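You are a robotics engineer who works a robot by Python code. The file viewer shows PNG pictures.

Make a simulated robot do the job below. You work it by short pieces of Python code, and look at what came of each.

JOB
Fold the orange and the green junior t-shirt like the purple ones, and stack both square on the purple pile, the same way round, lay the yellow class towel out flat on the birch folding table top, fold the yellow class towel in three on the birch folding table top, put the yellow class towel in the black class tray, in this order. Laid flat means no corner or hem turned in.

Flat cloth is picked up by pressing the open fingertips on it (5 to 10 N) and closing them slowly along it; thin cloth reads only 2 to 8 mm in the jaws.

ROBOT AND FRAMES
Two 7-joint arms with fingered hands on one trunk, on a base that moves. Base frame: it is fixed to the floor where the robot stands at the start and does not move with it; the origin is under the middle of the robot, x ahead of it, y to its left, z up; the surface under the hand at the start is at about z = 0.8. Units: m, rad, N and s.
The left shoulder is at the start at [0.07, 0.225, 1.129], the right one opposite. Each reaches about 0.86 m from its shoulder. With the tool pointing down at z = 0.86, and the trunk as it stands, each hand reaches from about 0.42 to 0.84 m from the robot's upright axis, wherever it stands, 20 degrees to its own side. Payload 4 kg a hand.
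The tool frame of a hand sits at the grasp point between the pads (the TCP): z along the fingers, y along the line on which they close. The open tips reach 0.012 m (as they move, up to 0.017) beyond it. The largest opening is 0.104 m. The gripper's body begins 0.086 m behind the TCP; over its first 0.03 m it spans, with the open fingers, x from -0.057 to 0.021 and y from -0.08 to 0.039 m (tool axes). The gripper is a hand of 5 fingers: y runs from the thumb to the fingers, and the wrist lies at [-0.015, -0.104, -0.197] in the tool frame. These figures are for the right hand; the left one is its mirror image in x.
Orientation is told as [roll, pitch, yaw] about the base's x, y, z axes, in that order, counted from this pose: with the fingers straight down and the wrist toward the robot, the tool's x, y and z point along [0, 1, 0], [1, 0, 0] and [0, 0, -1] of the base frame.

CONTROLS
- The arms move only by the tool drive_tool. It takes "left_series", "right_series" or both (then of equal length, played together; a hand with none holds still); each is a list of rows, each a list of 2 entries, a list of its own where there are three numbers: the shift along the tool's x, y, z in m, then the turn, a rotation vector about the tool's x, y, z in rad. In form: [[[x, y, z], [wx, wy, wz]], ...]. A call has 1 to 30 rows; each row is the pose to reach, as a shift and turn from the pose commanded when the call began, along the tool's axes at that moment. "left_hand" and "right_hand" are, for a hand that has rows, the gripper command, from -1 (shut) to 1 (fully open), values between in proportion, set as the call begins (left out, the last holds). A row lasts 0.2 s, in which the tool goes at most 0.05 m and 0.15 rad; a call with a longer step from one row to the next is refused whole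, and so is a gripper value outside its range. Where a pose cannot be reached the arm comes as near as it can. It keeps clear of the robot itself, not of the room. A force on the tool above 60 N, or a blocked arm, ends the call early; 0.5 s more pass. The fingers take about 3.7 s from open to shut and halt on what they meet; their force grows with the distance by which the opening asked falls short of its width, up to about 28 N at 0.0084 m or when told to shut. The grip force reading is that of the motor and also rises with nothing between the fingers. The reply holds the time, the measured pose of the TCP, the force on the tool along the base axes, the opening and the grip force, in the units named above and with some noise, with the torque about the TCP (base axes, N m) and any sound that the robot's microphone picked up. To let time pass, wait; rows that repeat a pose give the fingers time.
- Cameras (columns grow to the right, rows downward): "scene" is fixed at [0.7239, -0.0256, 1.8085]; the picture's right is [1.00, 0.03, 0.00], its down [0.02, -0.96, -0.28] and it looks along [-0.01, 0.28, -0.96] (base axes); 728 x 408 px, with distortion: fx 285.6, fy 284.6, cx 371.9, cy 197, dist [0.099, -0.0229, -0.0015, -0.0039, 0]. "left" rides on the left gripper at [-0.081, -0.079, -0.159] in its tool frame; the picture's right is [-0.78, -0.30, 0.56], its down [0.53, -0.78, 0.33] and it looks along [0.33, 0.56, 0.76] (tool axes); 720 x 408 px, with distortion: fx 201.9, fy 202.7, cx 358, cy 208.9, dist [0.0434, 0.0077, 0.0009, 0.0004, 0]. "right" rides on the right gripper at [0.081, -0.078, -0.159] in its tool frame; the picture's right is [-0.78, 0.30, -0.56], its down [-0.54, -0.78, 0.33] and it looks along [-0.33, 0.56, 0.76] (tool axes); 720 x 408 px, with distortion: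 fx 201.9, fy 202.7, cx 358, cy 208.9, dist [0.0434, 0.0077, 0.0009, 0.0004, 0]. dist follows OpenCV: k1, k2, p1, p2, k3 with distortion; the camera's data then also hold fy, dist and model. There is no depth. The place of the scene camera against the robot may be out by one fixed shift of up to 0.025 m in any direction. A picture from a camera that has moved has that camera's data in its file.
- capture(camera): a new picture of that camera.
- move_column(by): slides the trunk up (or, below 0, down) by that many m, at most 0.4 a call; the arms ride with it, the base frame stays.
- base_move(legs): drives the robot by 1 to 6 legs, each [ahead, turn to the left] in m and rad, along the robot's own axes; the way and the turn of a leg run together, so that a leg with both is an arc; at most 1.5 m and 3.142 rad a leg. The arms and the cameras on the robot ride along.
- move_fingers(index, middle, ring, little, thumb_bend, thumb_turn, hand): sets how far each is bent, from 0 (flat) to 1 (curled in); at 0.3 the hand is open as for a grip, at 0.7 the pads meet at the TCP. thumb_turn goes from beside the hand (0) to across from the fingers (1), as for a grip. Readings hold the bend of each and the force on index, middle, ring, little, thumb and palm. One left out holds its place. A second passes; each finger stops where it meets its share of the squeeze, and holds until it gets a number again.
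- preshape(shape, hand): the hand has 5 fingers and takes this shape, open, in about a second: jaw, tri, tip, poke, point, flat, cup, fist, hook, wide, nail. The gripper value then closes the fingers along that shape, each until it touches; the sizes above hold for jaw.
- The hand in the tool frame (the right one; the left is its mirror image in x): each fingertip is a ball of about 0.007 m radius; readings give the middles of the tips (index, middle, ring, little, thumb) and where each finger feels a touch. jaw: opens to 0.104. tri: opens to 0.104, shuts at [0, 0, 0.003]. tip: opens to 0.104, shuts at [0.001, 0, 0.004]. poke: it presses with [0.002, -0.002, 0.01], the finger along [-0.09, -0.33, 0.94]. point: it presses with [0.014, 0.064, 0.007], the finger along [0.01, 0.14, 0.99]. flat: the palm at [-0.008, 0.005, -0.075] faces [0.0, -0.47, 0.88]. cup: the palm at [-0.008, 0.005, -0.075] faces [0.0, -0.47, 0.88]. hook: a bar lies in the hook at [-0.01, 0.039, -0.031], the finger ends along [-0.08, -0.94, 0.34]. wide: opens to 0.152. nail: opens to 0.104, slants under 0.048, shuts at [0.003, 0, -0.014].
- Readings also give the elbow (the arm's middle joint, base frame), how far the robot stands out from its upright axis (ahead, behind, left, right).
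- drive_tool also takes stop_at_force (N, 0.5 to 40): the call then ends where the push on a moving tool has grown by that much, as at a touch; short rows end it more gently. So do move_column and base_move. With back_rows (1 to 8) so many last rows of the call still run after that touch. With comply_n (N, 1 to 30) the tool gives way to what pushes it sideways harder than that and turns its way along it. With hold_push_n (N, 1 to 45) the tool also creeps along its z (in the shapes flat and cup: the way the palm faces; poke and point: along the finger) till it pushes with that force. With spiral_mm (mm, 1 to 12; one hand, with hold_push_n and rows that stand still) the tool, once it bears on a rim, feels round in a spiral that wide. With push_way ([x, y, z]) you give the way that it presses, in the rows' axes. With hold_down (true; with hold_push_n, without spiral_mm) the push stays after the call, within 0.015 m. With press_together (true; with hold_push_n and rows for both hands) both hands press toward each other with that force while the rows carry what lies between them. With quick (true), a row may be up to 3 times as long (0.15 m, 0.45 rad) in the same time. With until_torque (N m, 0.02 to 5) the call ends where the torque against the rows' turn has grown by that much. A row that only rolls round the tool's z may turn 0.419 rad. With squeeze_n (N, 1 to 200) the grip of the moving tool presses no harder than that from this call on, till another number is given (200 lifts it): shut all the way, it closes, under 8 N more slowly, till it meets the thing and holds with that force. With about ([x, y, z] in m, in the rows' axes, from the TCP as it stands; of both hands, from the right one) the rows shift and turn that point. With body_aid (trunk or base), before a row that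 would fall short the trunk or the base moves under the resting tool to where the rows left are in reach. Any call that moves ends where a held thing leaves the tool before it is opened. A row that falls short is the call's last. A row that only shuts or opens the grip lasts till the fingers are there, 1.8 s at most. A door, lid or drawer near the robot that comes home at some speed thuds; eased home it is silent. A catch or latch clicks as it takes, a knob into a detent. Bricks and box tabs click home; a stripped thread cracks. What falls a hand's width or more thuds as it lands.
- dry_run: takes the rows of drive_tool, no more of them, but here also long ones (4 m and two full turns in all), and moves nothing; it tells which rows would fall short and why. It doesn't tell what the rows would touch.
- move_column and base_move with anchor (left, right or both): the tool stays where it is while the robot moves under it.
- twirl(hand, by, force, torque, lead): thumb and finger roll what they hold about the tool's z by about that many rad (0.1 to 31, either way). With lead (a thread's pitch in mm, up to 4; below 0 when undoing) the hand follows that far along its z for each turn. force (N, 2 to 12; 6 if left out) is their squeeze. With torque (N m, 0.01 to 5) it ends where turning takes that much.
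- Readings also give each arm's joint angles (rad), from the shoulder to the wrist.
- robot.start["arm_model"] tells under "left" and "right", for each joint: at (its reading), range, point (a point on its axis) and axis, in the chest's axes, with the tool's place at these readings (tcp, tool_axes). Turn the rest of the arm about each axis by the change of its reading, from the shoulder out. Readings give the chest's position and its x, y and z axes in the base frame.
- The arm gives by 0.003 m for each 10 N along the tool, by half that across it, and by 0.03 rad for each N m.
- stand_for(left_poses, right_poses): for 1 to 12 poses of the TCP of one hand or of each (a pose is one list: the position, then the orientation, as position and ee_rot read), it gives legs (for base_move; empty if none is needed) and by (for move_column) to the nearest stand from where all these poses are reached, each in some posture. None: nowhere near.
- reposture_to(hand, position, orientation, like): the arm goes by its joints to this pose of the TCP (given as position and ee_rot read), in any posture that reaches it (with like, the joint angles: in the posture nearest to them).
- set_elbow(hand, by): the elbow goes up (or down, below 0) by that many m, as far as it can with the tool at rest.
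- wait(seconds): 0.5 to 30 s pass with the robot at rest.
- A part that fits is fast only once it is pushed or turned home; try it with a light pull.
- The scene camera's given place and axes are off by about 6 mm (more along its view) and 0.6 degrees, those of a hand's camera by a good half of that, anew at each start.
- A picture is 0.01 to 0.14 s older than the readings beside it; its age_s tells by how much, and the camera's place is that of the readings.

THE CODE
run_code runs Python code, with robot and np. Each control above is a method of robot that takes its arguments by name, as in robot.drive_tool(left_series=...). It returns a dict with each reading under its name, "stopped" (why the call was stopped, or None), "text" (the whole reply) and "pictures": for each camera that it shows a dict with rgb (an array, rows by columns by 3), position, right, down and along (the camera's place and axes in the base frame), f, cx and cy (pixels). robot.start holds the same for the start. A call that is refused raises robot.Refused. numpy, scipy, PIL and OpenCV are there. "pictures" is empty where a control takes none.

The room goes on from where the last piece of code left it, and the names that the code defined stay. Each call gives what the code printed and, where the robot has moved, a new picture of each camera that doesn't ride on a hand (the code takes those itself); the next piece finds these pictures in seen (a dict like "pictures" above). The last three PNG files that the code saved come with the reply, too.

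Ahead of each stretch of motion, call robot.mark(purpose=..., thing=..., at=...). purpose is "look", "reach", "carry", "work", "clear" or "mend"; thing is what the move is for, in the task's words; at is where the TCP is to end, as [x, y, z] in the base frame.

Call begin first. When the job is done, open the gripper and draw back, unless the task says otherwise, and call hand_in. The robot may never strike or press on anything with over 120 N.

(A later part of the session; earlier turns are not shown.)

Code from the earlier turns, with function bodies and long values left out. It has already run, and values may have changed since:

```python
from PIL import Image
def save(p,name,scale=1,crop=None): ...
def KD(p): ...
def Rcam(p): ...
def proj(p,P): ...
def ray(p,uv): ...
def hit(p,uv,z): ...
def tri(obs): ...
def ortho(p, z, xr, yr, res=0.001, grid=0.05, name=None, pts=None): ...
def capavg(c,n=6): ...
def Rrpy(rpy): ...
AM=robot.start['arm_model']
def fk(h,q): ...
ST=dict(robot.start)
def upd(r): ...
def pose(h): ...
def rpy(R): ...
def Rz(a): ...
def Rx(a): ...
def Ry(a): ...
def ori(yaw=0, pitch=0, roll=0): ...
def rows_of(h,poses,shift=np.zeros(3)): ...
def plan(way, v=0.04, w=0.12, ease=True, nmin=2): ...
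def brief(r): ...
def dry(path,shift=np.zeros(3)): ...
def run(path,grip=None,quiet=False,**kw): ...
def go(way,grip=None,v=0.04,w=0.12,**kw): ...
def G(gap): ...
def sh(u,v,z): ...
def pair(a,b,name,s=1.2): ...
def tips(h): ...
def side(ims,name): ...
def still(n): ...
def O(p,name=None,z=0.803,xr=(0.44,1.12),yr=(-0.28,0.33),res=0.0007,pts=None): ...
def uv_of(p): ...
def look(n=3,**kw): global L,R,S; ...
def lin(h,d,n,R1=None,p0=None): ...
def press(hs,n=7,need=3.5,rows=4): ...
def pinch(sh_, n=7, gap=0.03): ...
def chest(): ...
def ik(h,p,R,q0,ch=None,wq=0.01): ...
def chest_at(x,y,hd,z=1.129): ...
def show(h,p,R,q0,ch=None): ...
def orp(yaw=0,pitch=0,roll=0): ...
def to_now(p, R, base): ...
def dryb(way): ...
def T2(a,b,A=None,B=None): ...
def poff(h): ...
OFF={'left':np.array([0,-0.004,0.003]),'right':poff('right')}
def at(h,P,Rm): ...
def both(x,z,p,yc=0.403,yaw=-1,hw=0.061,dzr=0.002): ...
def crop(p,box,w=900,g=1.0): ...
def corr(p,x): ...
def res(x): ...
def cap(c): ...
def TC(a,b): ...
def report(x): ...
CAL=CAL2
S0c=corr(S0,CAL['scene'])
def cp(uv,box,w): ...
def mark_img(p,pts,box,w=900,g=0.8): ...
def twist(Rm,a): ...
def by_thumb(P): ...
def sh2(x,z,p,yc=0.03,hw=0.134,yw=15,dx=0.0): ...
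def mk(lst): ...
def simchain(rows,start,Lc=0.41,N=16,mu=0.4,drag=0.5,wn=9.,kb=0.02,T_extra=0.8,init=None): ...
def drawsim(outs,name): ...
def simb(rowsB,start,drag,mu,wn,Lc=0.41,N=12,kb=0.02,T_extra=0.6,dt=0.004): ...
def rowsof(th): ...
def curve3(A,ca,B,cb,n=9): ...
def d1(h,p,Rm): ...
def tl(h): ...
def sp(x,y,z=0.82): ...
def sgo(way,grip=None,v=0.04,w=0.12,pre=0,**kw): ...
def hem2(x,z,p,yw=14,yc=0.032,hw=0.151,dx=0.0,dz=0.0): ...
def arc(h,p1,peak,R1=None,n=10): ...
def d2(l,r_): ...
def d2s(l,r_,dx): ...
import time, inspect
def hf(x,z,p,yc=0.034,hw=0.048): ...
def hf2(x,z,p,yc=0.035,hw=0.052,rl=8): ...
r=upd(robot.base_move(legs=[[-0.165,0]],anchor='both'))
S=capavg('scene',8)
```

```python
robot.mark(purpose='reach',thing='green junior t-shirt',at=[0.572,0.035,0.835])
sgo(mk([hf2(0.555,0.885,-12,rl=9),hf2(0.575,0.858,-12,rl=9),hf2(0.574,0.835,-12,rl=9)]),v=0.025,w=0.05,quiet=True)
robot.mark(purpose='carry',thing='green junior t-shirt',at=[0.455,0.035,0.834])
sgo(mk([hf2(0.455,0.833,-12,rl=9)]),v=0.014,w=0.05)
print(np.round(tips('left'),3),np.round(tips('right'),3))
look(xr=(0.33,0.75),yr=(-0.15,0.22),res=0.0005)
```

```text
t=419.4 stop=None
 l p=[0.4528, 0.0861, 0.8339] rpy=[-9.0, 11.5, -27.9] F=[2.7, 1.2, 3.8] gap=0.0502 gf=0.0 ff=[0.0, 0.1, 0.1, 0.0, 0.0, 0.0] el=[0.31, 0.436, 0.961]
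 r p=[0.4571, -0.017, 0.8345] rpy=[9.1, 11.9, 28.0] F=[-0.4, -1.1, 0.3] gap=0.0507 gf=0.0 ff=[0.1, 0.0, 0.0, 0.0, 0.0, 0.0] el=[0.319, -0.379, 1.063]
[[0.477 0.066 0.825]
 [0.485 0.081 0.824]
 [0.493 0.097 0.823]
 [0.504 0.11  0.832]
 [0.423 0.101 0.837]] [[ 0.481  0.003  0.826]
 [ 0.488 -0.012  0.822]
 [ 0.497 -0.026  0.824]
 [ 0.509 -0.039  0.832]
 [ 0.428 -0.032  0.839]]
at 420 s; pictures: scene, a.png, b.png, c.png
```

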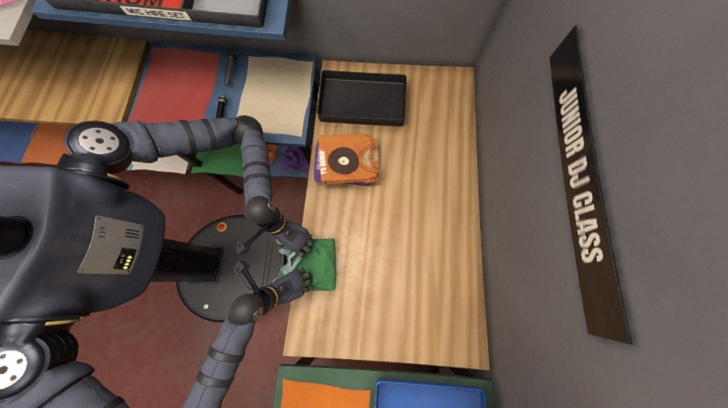

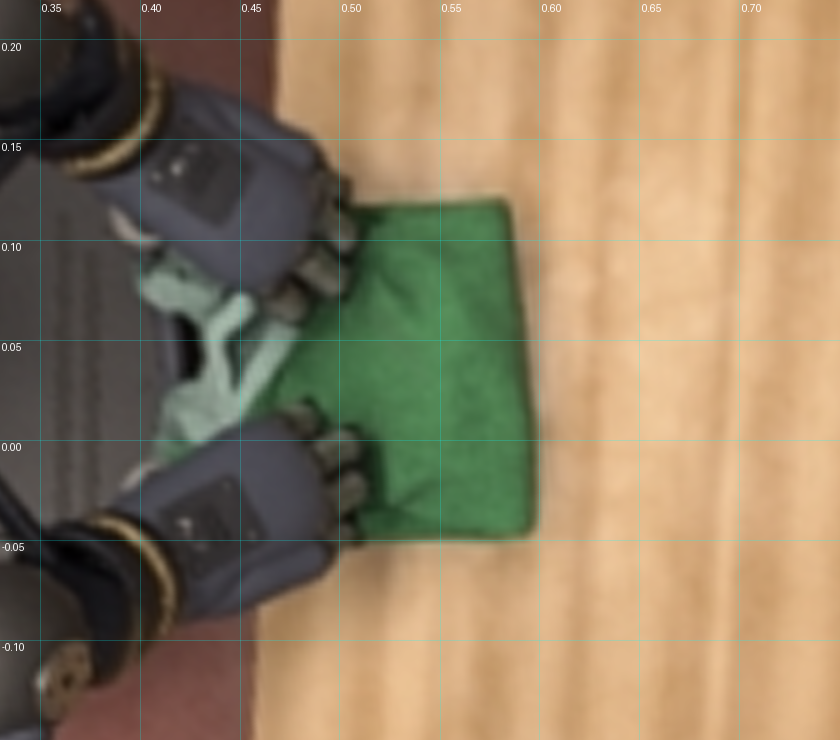

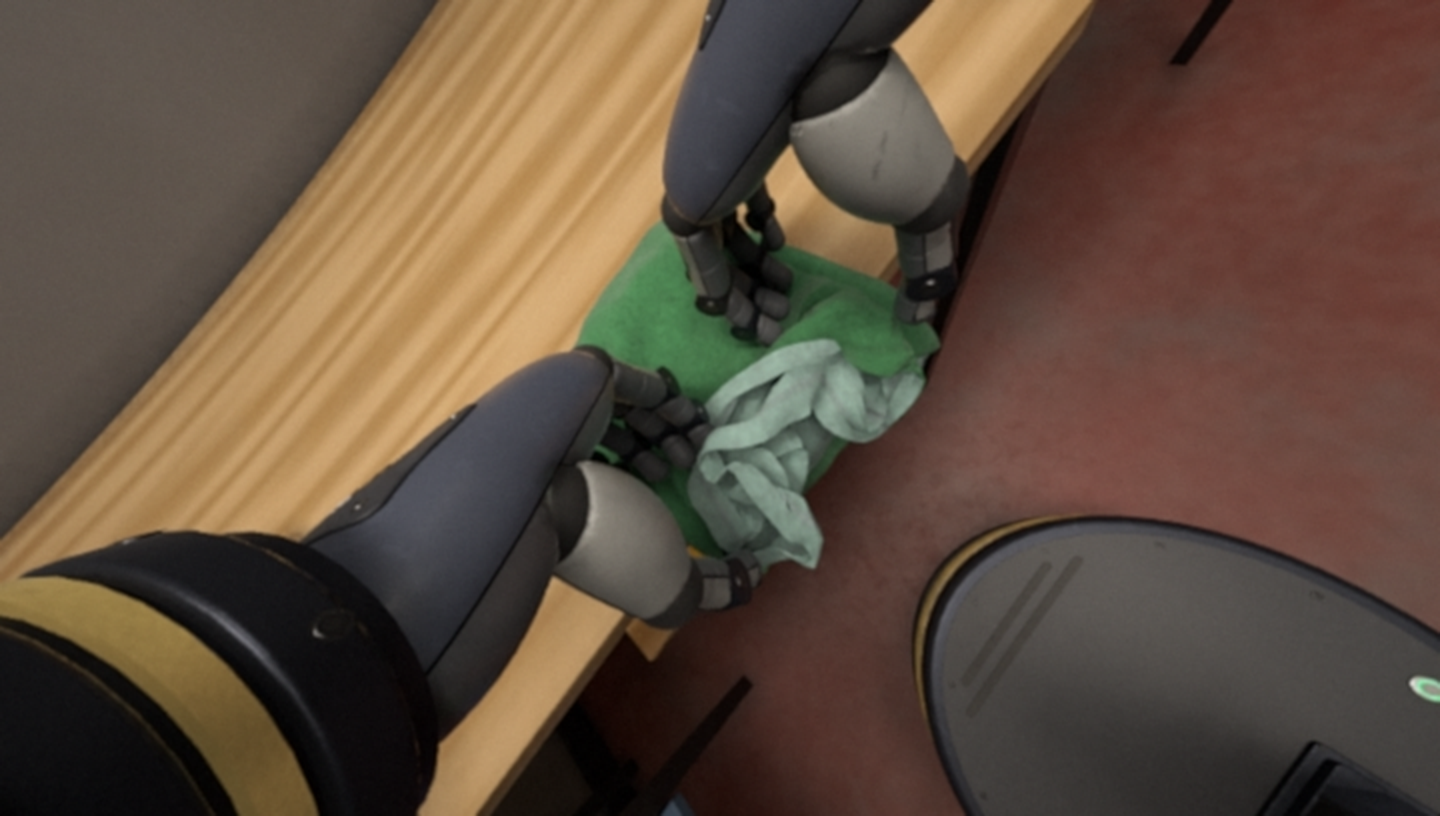

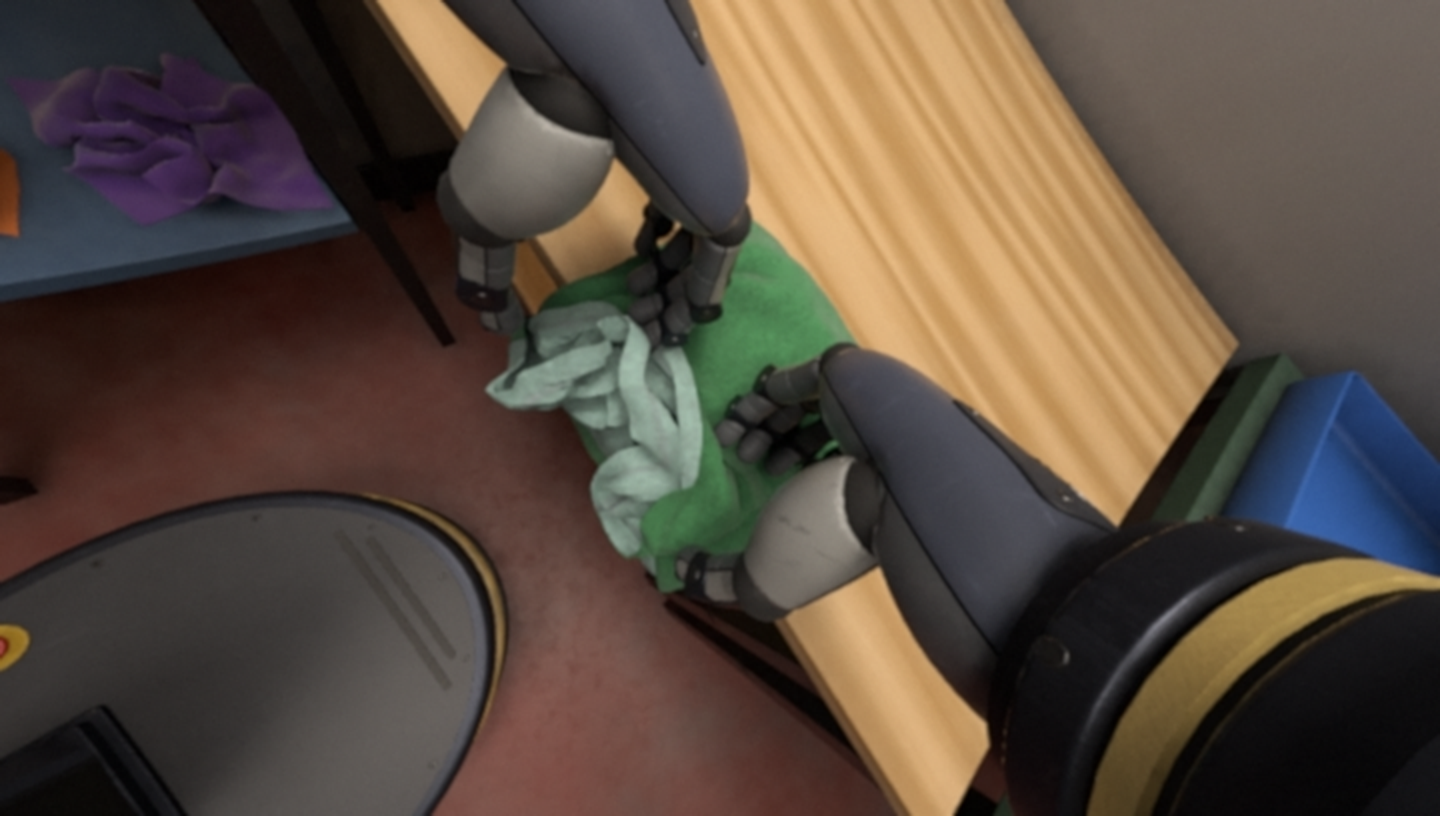

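```python
robot.mark(purpose='work',thing='green junior t-shirt',at=[0.385,0.035,0.84])
sgo(mk([hf2(0.451,0.846,-12,rl=9),hf2(0.43,0.847,-12,rl=9),hf2(0.40,0.843,-10,rl=9),hf2(0.365,0.842,-5,rl=9)]),v=0.013,w=0.05)
print(np.round(tips('left'),3),np.round(tips('right'),3))
look(xr=(0.33,0.75),yr=(-0.15,0.22),res=0.0005)
```

```text
t=422.4 stop=None
 l p=[0.3622, 0.0869, 0.8418] rpy=[-8.9, 5.6, -27.7] F=[0.1, 1.5, 1.5] gap=0.0497 gf=0.0 ff=[0.1, 0.0, 0.1, 0.1, 0.0, 0.0] el=[0.281, 0.461, 0.946]
 r p=[0.3682, -0.0168, 0.8434] rpy=[9.2, 4.9, 27.8] F=[-0.2, 0.8, 1.3] gap=0.0507 gf=0.0 ff=[0.0, 0.0, 0.0, 0.0, 0.1, 0.1] el=[0.288, -0.408, 1.052]
[[0.386 0.065 0.835]
 [0.396 0.082 0.833]
 [0.403 0.097 0.834]
 [0.413 0.111 0.844]
 [0.333 0.101 0.842]] [[ 0.393  0.004  0.838]
 [ 0.4   -0.011  0.835]
 [ 0.409 -0.026  0.837]
 [ 0.42  -0.039  0.845]
 [ 0.338 -0.032  0.844]]
at 423 s; pictures: scene, a.png, b.png, c.png
```

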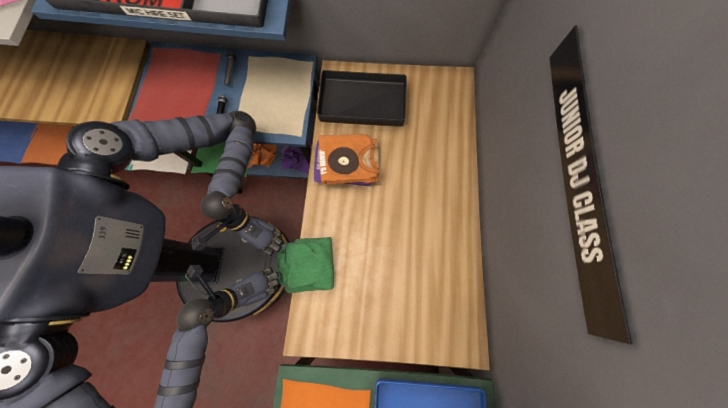

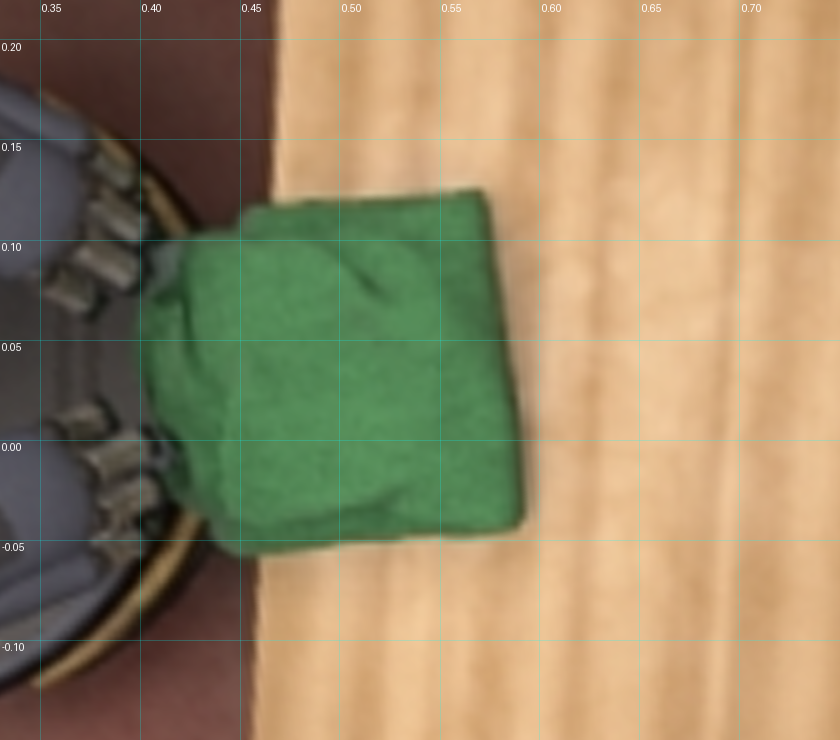

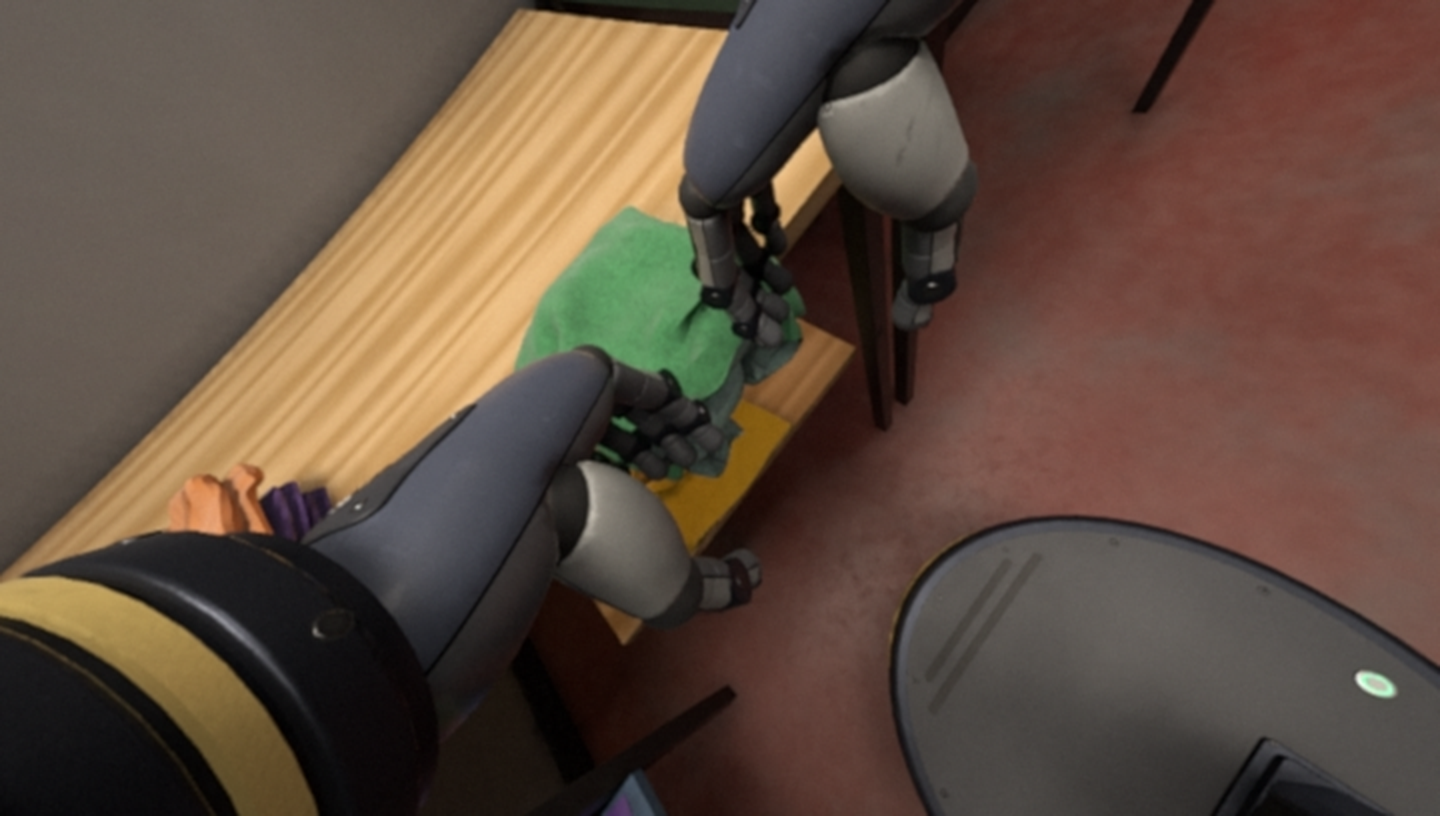

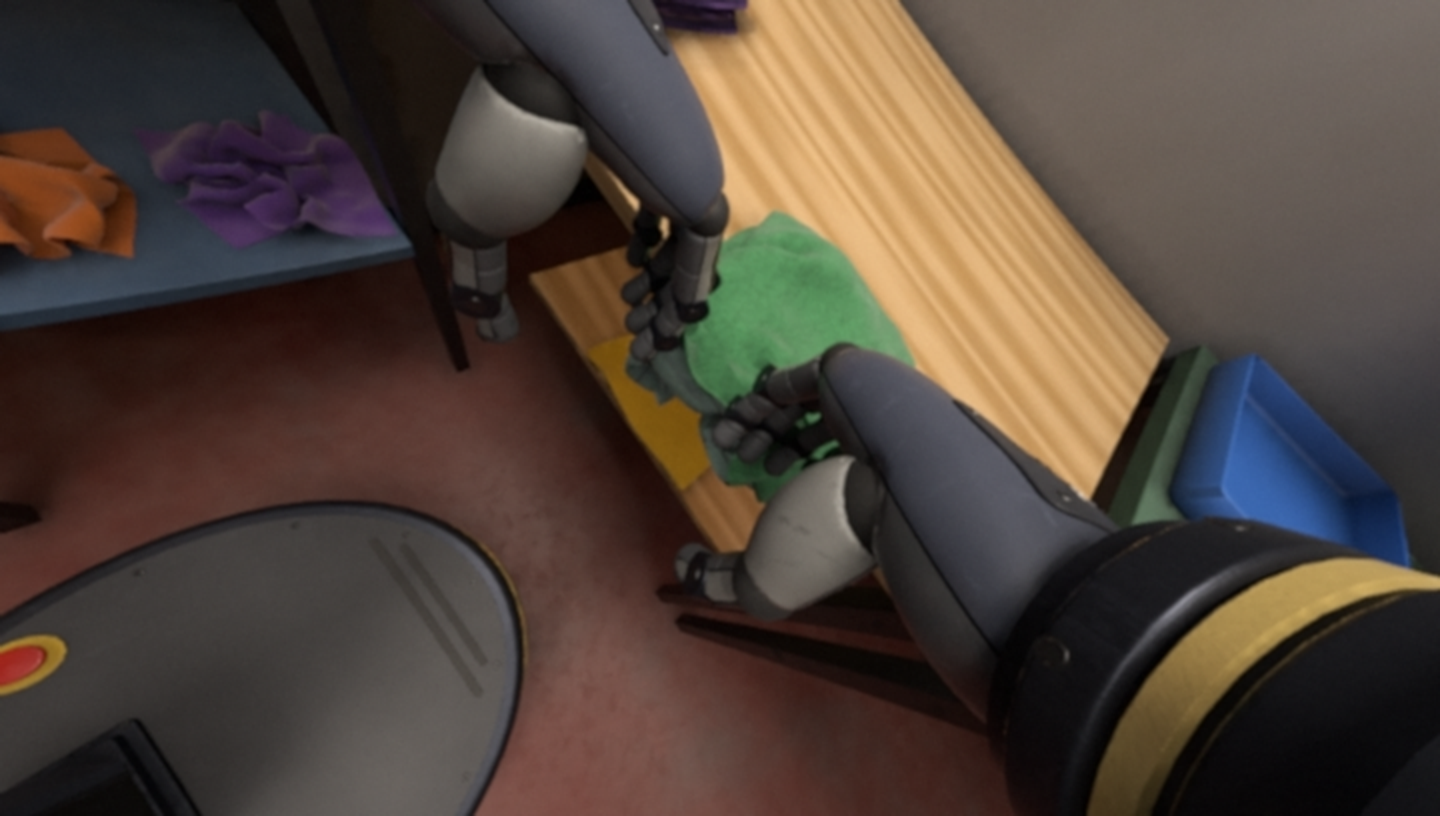

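```python
print(OFF)
def pk(x,z,p,yw=0,rl=20,yc=0.0275,hw=0.053,a=3):
    n=np.array([-np.sin(np.radians(a)),np.cos(np.radians(a)),0]);c=np.array([x,yc,z])
    return (c+n*hw,ori(a-yw,p,-rl)),(c-n*hw,ori(a+yw,p,rl))
way=mk([pk(0.355,0.835,25,18,13),pk(0.365,0.805,55,7,18),pk(0.375,0.775,80)])
print(dry(plan(way))[:600])
way2=mk([pk(0.355,0.835,25,18,13),pk(0.365,0.805,55,7,18),pk(0.375,0.775,80),pk(0.47,0.775,80),pk(0.441,0.809,80)])
print(dry(plan(way2))[:600])
```

```text
{'left': array([ 0.   , -0.004,  0.003]), 'right': array([ 0.00675,  0.0238 , -0.0016 ])}
left hand would fall short: row 4, 5, 6, 7, 8, 9 (row 4: joint 4 at its end (1 is at the shoulder); short by 0.002 m and 0.087 rad; another posture of the arm reaches the last pose; with body_aid the robot looks for a place from which the rows are in reach)
right hand would fall short: row 4, 5, 6, 7, 8, 9, 10, 11, 12, 13 (row 4: joint 4 at its end (1 is at the shoulder); short by 0.006 m and 0.14 rad; another posture of the arm reaches the last pose; with body_aid the robot looks for a place from which the rows are in reach)
left fingertips at the last pose, as now bent (base frame): [[0.38, 
left hand would fall short: row 4, 5, 6, 7, 8, 9 (row 4: joint 4 at its end (1 is at the shoulder); short by 0.002 m and 0.052 rad; another posture of the arm reaches the last pose; with body_aid the robot looks for a place from which the rows are in reach)
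right hand would fall short: row 4, 5, 6, 7, 8, 9, 10, 11, 12, 13 (row 4: joint 4 at its end (1 is at the shoulder); short by 0.005 m and 0.122 rad; another posture of the arm reaches the last pose; with body_aid the robot looks for a place from which the rows are in reach)
left fingertips at the last pose, as now bent (base frame): [[0.446
at 423 s; pictures: scene
```

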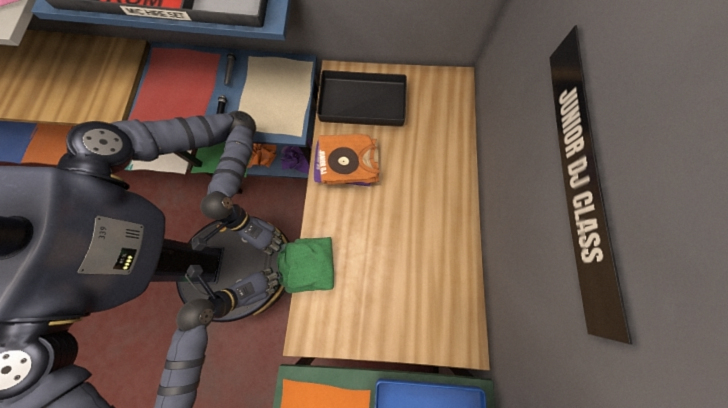

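```python
for sh in [(0.04,0,0),(0.07,0,0),(0.10,0,0),(0,0,-0.05),(0,0,-0.09)]:
    p=plan(way2)
    print(sh,dry(p,np.array(sh))[:200].split('\n')[0])
```

```text
(0.04, 0, 0) every row is in reach
(0.07, 0, 0) every row is in reach
(0.1, 0, 0) every row is in reach
(0, 0, -0.05) every row is in reach
(0, 0, -0.09) every row is in reach
at 423 s; pictures: scene
```

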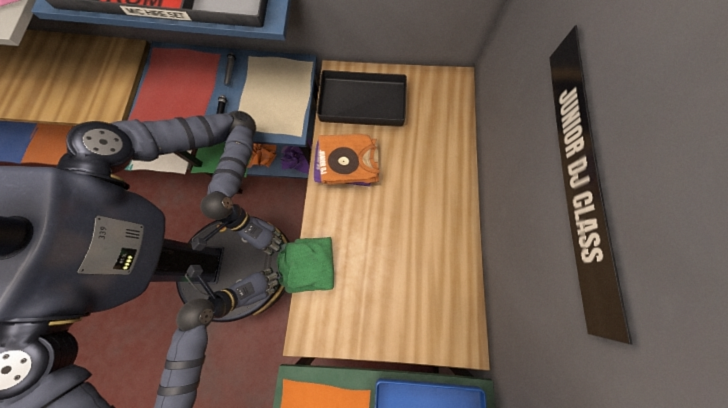

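```python
lst=[pk(0.347,0.805,3,24,10),pk(0.352,0.772,28,16,14),pk(0.365,0.757,55,7,18),pk(0.38,0.765,80)]
t=dry(plan(mk(lst+[pk(0.47,0.775,80),pk(0.441,0.809,80)])));print(t[:500])
if t.startswith('every'):
    robot.mark(purpose='reach',thing='green junior t-shirt',at=[0.38,0.0275,0.765])
    p=plan(mk(lst),0.03,0.13);n=len(p['left']);k=n//2
    run({h:p[h][:k] for h in p},quiet=True)
    run({h:p[h][k:] for h in p},grip={'left':1,'right':1})
    print(np.round(tips('left'),3),np.round(tips('right'),3))
    look(xr=(0.33,0.75),yr=(-0.15,0.22),res=0.0005)
```

```text
every row is in reach
left fingertips at the last pose, as now bent (base frame): [[0.446, 0.072, 0.84], [0.45, 0.09, 0.84], [0.451, 0.107, 0.838], [0.445, 0.125, 0.841], [0.435, 0.079, 0.776]]
right fingertips at the last pose, as now bent (base frame): [[0.45, -0.018, 0.84], [0.457, -0.033, 0.839], [0.46, -0.05, 0.839], [0.455, -0.069, 0.843], [0.44, -0.025, 0.776]]
t=425.4 stop=stopped in row 2 (left hand): the arm was blocked (forearm on something outside); the commanded pose is now the measured one
 l p=[0.3518, 0.0798, 0.7686] rpy=[-14.0, -32.6, -12.2] F=[0.3, 0.3, 2.3] gap=0.0980 gf=0.0 ff=[0.1, 0.0, 0.1, 0.1, 0.0, 0.0] el=[0.135, 0.489, 0.882]
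 r p=[0.3571, -0.0272, 0.7677] rpy=[14.1, -32.2, 18.0] F=[0.5, 2.8, 1.4] gap=0.0957 gf=0.0 ff=[0.1, 0.0, 0.0, 0.0, 0.0, 0.0] el=[0.162, -0.439, 0.96]
[[0.396 0.064 0.795]
 [0.405 0.078 0.794]
 [0.407 0.096 0.793]
 [0.403 0.115 0.804]
 [0.305 0.089 0.736]] [[ 0.401 -0.006  0.795]
 [ 0.411 -0.019  0.794]
 [ 0.415 -0.036  0.792]
 [ 0.413 -0.058  0.803]
 [ 0.311 -0.041  0.734]]
at 427 s; hardest press of base, trunk or arm so far: 35 N; pictures: scene, a.png, b.png, c.png
```

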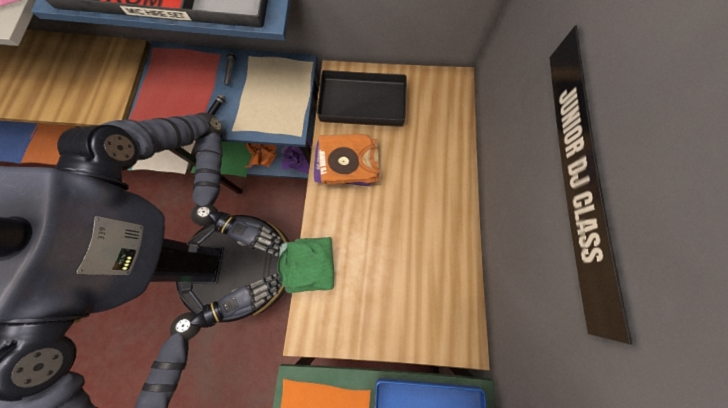

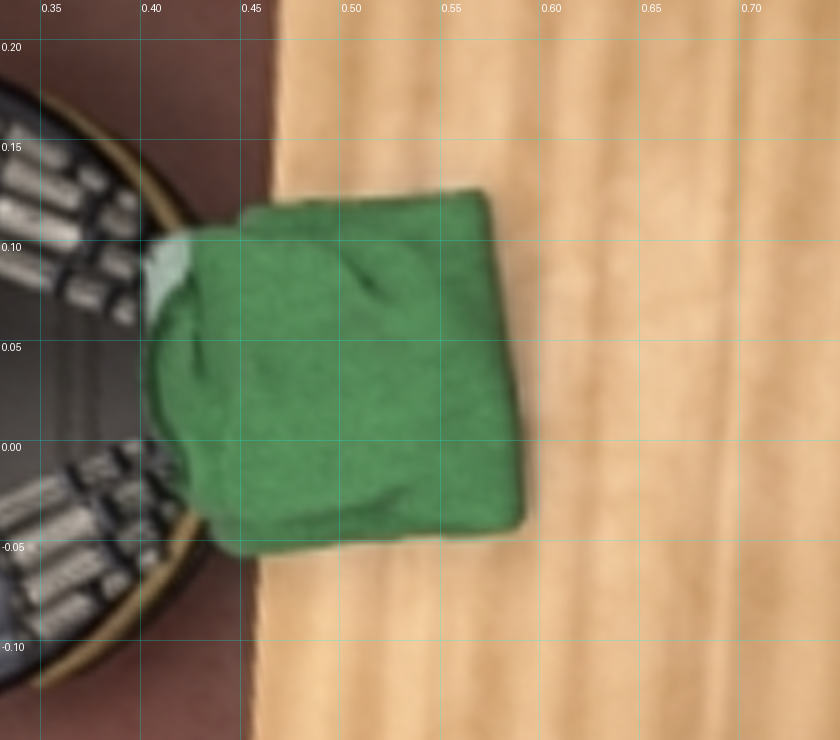

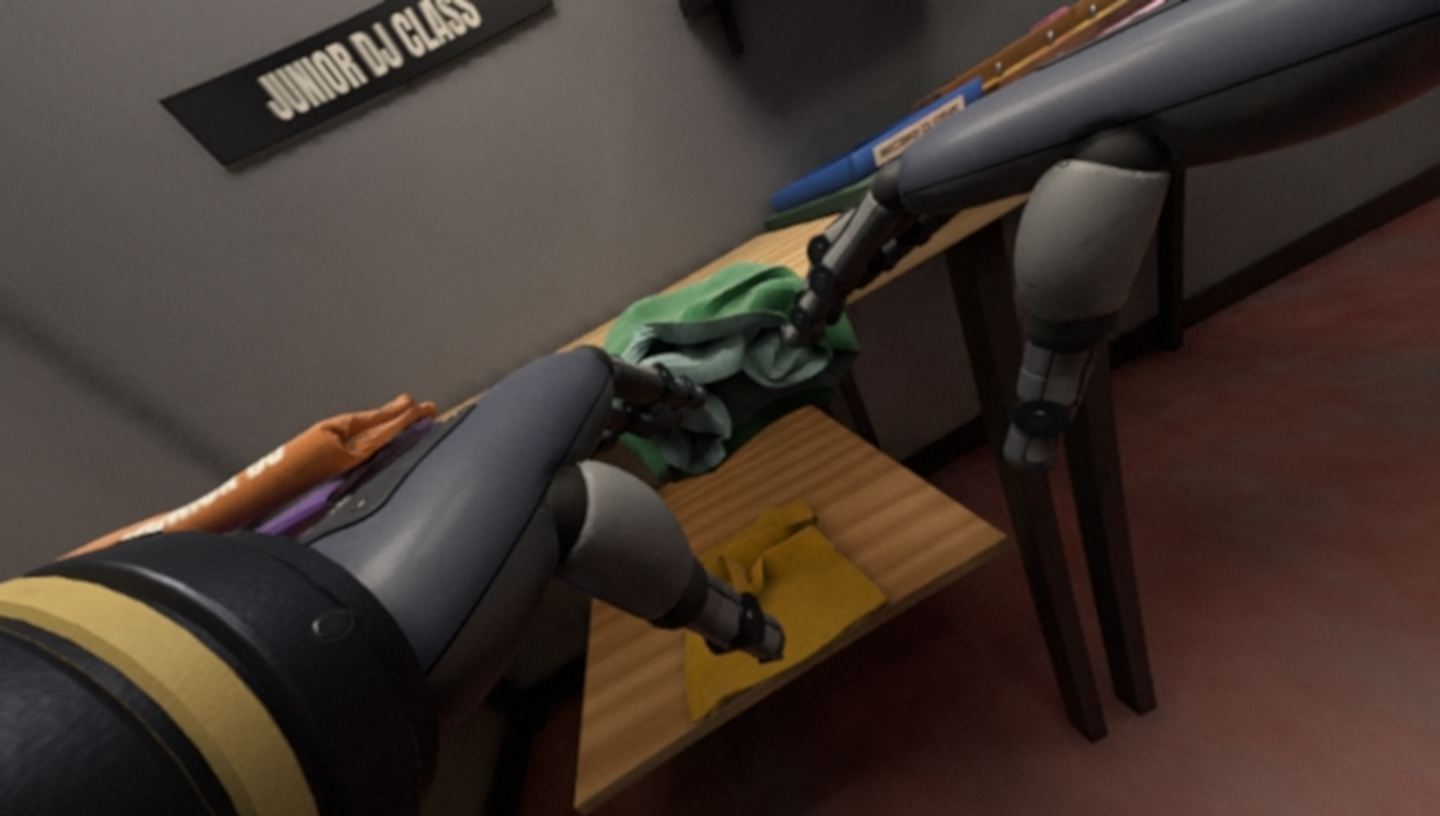

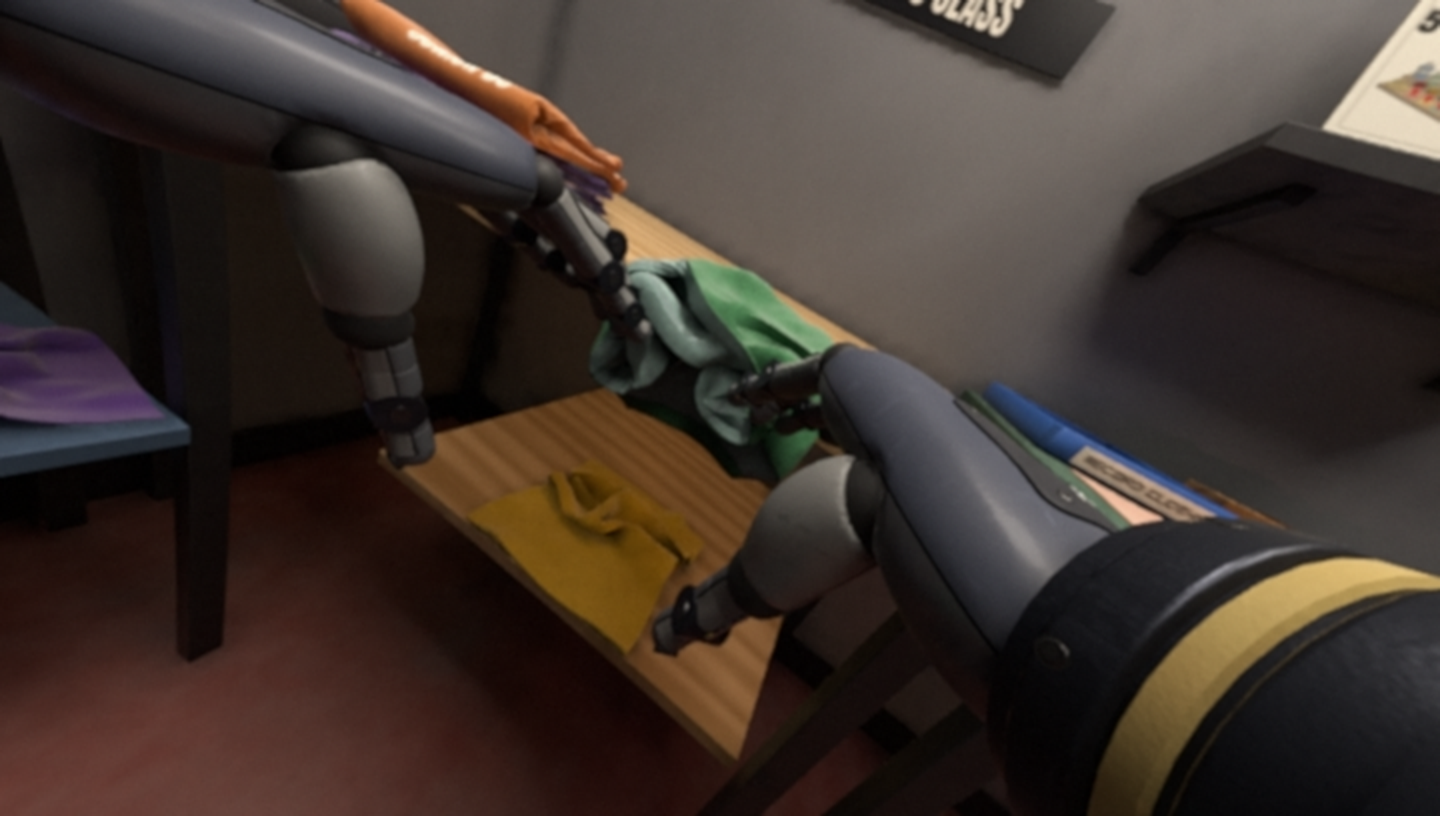

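```python
Sn=capavg('scene',8)
box=(130,20,330,220)
a=crop(S0c,box,800,0.75);b=crop(Sn,box,800,0.75)
im=Image.new('RGB',(1600,800));im.paste(a,(0,0));im.paste(b,(800,0));im.save('a.png')
print(ST['left_joint_angles'] if 'left_joint_angles' in ST else [k for k in ST])
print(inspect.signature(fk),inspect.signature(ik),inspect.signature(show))
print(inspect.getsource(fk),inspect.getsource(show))
```

```text
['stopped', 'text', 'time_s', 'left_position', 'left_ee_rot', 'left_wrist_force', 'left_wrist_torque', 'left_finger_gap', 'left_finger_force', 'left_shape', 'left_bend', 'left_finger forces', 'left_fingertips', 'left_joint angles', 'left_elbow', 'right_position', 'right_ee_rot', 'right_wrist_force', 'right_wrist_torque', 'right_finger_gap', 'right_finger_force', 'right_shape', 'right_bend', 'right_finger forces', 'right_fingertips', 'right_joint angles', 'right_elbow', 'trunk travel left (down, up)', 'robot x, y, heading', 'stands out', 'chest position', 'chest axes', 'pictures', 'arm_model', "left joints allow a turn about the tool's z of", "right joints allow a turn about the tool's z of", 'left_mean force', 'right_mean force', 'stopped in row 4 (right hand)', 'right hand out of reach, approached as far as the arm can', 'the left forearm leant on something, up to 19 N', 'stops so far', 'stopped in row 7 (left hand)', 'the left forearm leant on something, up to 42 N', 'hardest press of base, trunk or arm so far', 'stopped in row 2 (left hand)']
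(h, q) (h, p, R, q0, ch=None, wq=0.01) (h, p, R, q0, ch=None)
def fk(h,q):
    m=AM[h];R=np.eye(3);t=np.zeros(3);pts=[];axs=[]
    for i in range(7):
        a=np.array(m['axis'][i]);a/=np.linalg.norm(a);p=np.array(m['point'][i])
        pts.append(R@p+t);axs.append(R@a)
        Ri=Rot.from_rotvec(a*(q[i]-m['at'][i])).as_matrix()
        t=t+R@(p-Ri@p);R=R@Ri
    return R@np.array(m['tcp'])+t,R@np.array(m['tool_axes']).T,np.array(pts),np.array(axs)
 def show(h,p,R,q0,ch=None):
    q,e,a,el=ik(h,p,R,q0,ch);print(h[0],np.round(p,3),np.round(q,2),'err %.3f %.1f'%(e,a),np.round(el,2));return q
at 429 s; hardest press of base, trunk or arm so far: 35 N; pictures: a.png
```

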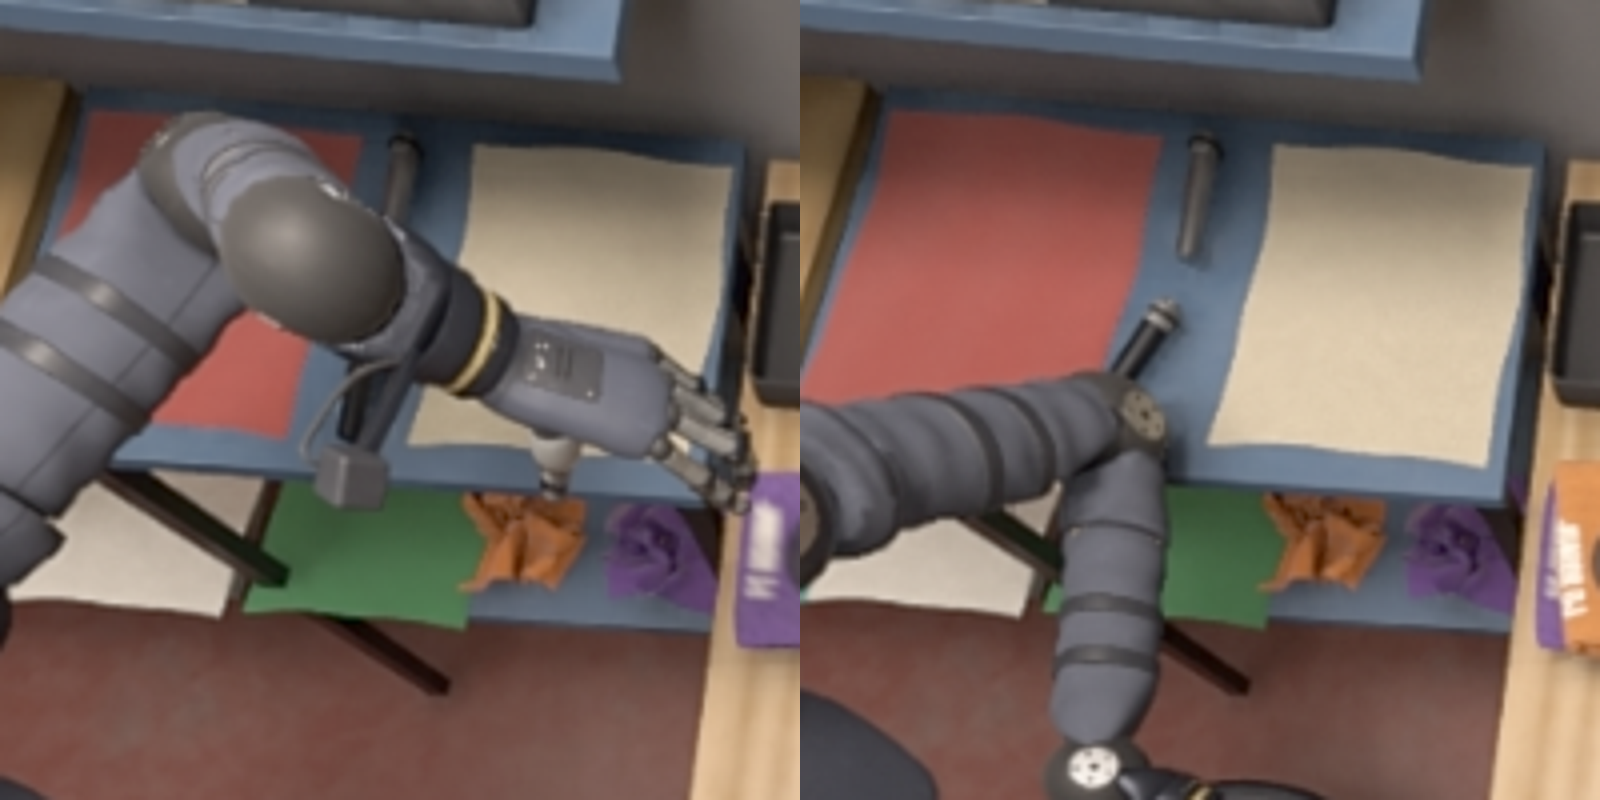

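```python
for k in ['stops so far','stopped in row 7 (left hand)','stopped in row 2 (left hand)','hardest press of base, trunk or arm so far','the left forearm leant on something, up to 19 N','the left forearm leant on something, up to 42 N']: print(k,'|',ST[k])
robot.mark(purpose='mend',thing='microphone',at=list(map(float,pose('left')[0])))
r=upd(robot.set_elbow(hand='left',by=0.09));print(r['text'][:1500])
Sn=capavg('scene',8)
box=(170,40,290,160)
a=crop(S,box,800,0.75);b=crop(Sn,box,800,0.75)
im=Image.new('RGB',(1600,800));im.paste(crop(Sm if 'Sm' in globals() else S0c,box,800,0.75),(0,0));im.paste(b,(800,0));im.save('a.png')
print([(k,np.round(globals()[k]['position'],2)) for k in ['S0','S1','S0c']])
```

```text
stops so far | 2
stopped in row 7 (left hand) | the arm was blocked; the commanded pose is now the measured one
stopped in row 2 (left hand) | the arm was blocked (forearm on something outside); the commanded pose is now the measured one
hardest press of base, trunk or arm so far | 35 N
the left forearm leant on something, up to 19 N | 
the left forearm leant on something, up to 42 N | 
time_s: 431.2
left_position: [0.3526, 0.0806, 0.7691]
left_ee_rot: [-0.248, -0.571, -0.209]
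left_wrist_force: [0.0, 0.4, 2.3]
left_wrist_torque: [0.11, 0.38, -0.01]
left_finger_gap: 0.0962
left_finger_force: 0.1
left_shape: jaw
left_bend: [0.3, 0.3, 0.3, 0.33, 0.34, 0.97]
left_finger forces: [0.0, 0.1, 0.0, 0.0, 0.0, 0.1]
left_fingertips: [[-0.0067, 0.0593, 0.003], [0.0105, 0.0595, 0.0045], [0.0278, 0.0594, 0.0013], [0.0426, 0.0548, -0.0179], [0.0009, -0.0584, 0.002]]
left_joint angles: [1.012, 0.585, -2.234, 2.304, -0.705, -1.539, 2.063]
left_elbow: [0.307, 0.448, 0.969]
right_position: [0.3575, -0.0264, 0.7681]
right_ee_rot: [0.244, -0.562, 0.314]
right_wrist_force: [0.6, 2.5, 2.2]
right_wrist_torque: [-0.2, 0.21, -0.22]
right_finger_gap: 0.0967
right_finger_force: 0.1
right_shape: jaw
right_bend: [0.31, 0.3, 0.3, 0.31, 0.34, 0.97]
right_finger forces: [0.1, 0.0, 0.0, 0.0, 0.0, 0.1]
right_fingertips: [[0.0055, 0.0584, 0.0029], [-0.0103, 0.0592, 0.0039], [-0.0277, 0.0601, 0.0012], [-0.0431, 0.0565, -0.0196], [0.0004, -0.06, 0.0013]]
right_joint angles: [0.497, 1.009, -1.62, 2.337, -0.843, -0.927, 1.824]
right_elbow: [0.162, -0.439, 0.96]
the left forearm leant on something, up to 13 N
trunk travel left (down, up): [-0.624, 0.316]
robot x, y, heading: [0.0019, 0.0538, -0.003]
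stands out: [0.43, 0.27, 0.47, 0.56]
chest position: [0.0021, 0.0543, 1.1294]
chest axes: [[1.0, -0.002, -0.0004], [0.002, 1.0, 0.0005], [0.0004, -0.0005, 1.0]]
hardest press of base, trunk or arm so far
[('S0', array([ 0.72, -0.03,  1.81])), ('S1', array([ 0.72, -0.03,  1.81])), ('S0c', array([ 0.72, -0.02,  1.79]))]
at 432 s; hardest press of base, trunk or arm so far: 35 N; pictures: scene, a.png
```

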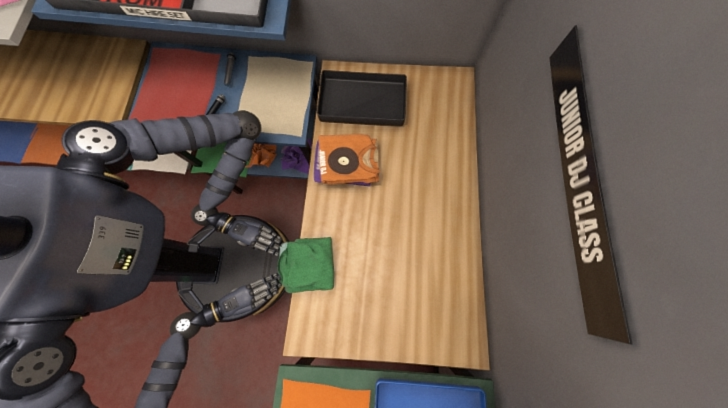

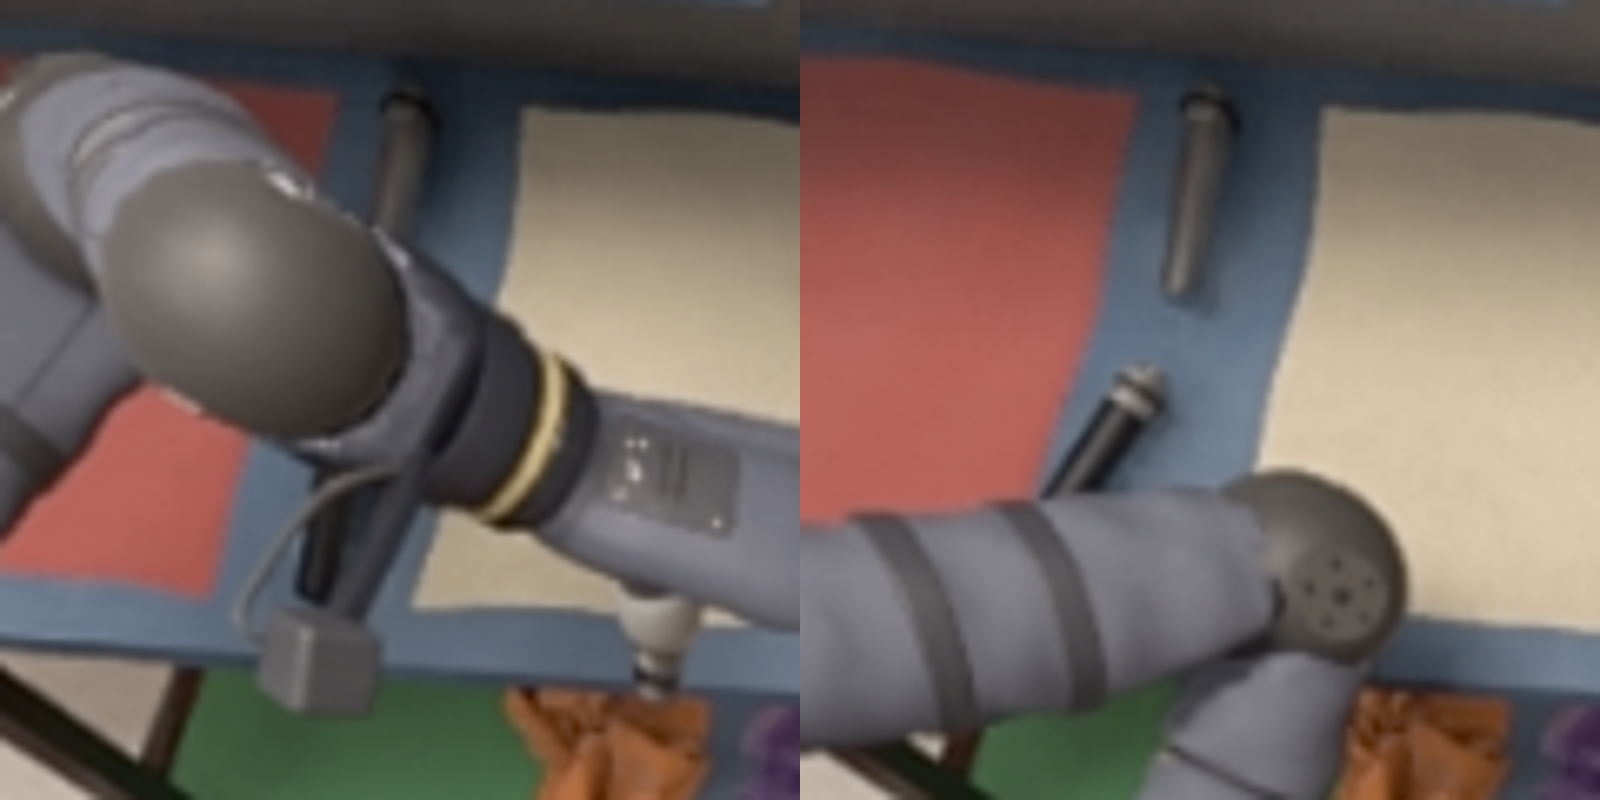

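```python
def c2p(u,v): return np.array([170+u/6.667-0.5,40+v/6.667-0.5])
for z in [0.78,0.81,0.84]:
    e=hit(Sn,np.array([c2p(0,650),c2p(790,690)]),z)
    h0=hit(Sn,np.array([c2p(315,590),c2p(340,385),c2p(265,495),c2p(378,290),c2p(408,100)]),z+0.015)
    a0=np.degrees(np.arctan2(*(h0[1]-h0[0])[[1,0]]));a1=np.degrees(np.arctan2(*(h0[1]-h0[2])[[1,0]]));a2=np.degrees(np.arctan2(*(h0[4]-h0[3])[[1,0]]))
    print(z,np.round(e,3).tolist(),np.round(h0,3).tolist(),round(a0,1),round(a1,1),round(a2,1))
qL=np.array(ST['left_joint angles']);qR=np.array(ST['right_joint angles'])
for w in [pk(0.365,0.757,55,7,18),pk(0.38,0.765,80),pk(0.47,0.775,80),pk(0.441,0.809,80)]:
    qL=show('left',*w[0],qL);qR=show('right',*w[1],qR)
print(AM['left']['range'])
```

```text
0.78 [[-0.055, 0.499, 0.78], [0.381, 0.491, 0.78]] [[0.116, 0.536, 0.795], [0.11, 0.67, 0.795], [0.08, 0.595, 0.795], [0.123, 0.735, 0.795], [0.123, 0.87, 0.795]] 92.6 67.7 90.1
0.81 [[-0.032, 0.483, 0.81], [0.392, 0.476, 0.81]] [[0.135, 0.519, 0.825], [0.129, 0.649, 0.825], [0.099, 0.577, 0.825], [0.141, 0.713, 0.825], [0.141, 0.843, 0.825]] 92.6 67.7 90.1
0.84 [[-0.009, 0.468, 0.84], [0.402, 0.46, 0.84]] [[0.153, 0.502, 0.855], [0.147, 0.628, 0.855], [0.118, 0.558, 0.855], [0.159, 0.69, 0.855], [0.159, 0.816, 0.855]] 92.6 67.7 90.1
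l [0.362 0.08  0.757] [ 0.85  0.46 -2.3   2.   -1.13 -1.78  2.17] err 0.000 0.0 [0.29 0.41 0.92]
r [ 0.368 -0.025  0.757] [ 0.41  0.87 -1.72  2.04 -1.5  -1.18  2.23] err 0.000 0.0 [ 0.16 -0.41  0.92]
l [0.377 0.08  0.765] [ 0.75  0.33 -2.31  1.64 -1.42 -2.01  2.14] err 0.000 0.0 [0.28 0.37 0.89]
r [ 0.383 -0.025  0.765] [ 0.39  0.69 -1.73  1.69 -1.86 -1.52  2.35] err 0.000 0.0 [ 0.17 -0.36  0.88]
l [0.467 0.08  0.775] [ 0.87  0.34 -2.22  1.55 -1.29 -1.85  2.29] err 0.000 0.0 [0.31 0.37 0.92]
r [ 0.473 -0.025  0.775] [ 0.52  0.65 -1.66  1.59 -1.76 -1.39  2.46] err 0.000 0.0 [ 0.21 -0.35  0.89]
l [0.438 0.08  0.809] [ 0.9   0.38 -2.24  1.74 -1.33 -1.89  2.16] err 0.000 0.0 [0.31 0.39 0.93]
r [ 0.444 -0.025  0.809] [ 0.5   0.73 -1.66  1.78 -1.76 -1.38  2.34] err 0.000 0.0 [ 0.2  -0.38  0.9 ]
[[-1.15192, 2.96706], [-0.40143, 2.56563], [-2.56563, 2.56563], [0.03491, 2.51327], [-2.86234, 2.86234], [-2.00713, 2.00713], [-3.00197, 3.00197]]
at 432 s; hardest press of base, trunk or arm so far: 35 N; pictures: none, as the robot has not moved
```

```python
L=capavg('left',6);R=capavg('right',6)
bL=(285,120,445,260);bR=(280,120,440,260)
crop(L,bL,960,0.55).save('b.png');crop(R,bR,960,0.55).save('c.png')
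```

```text
at 436 s; hardest press of base, trunk or arm so far: 35 N; pictures: b.png, c.png
```

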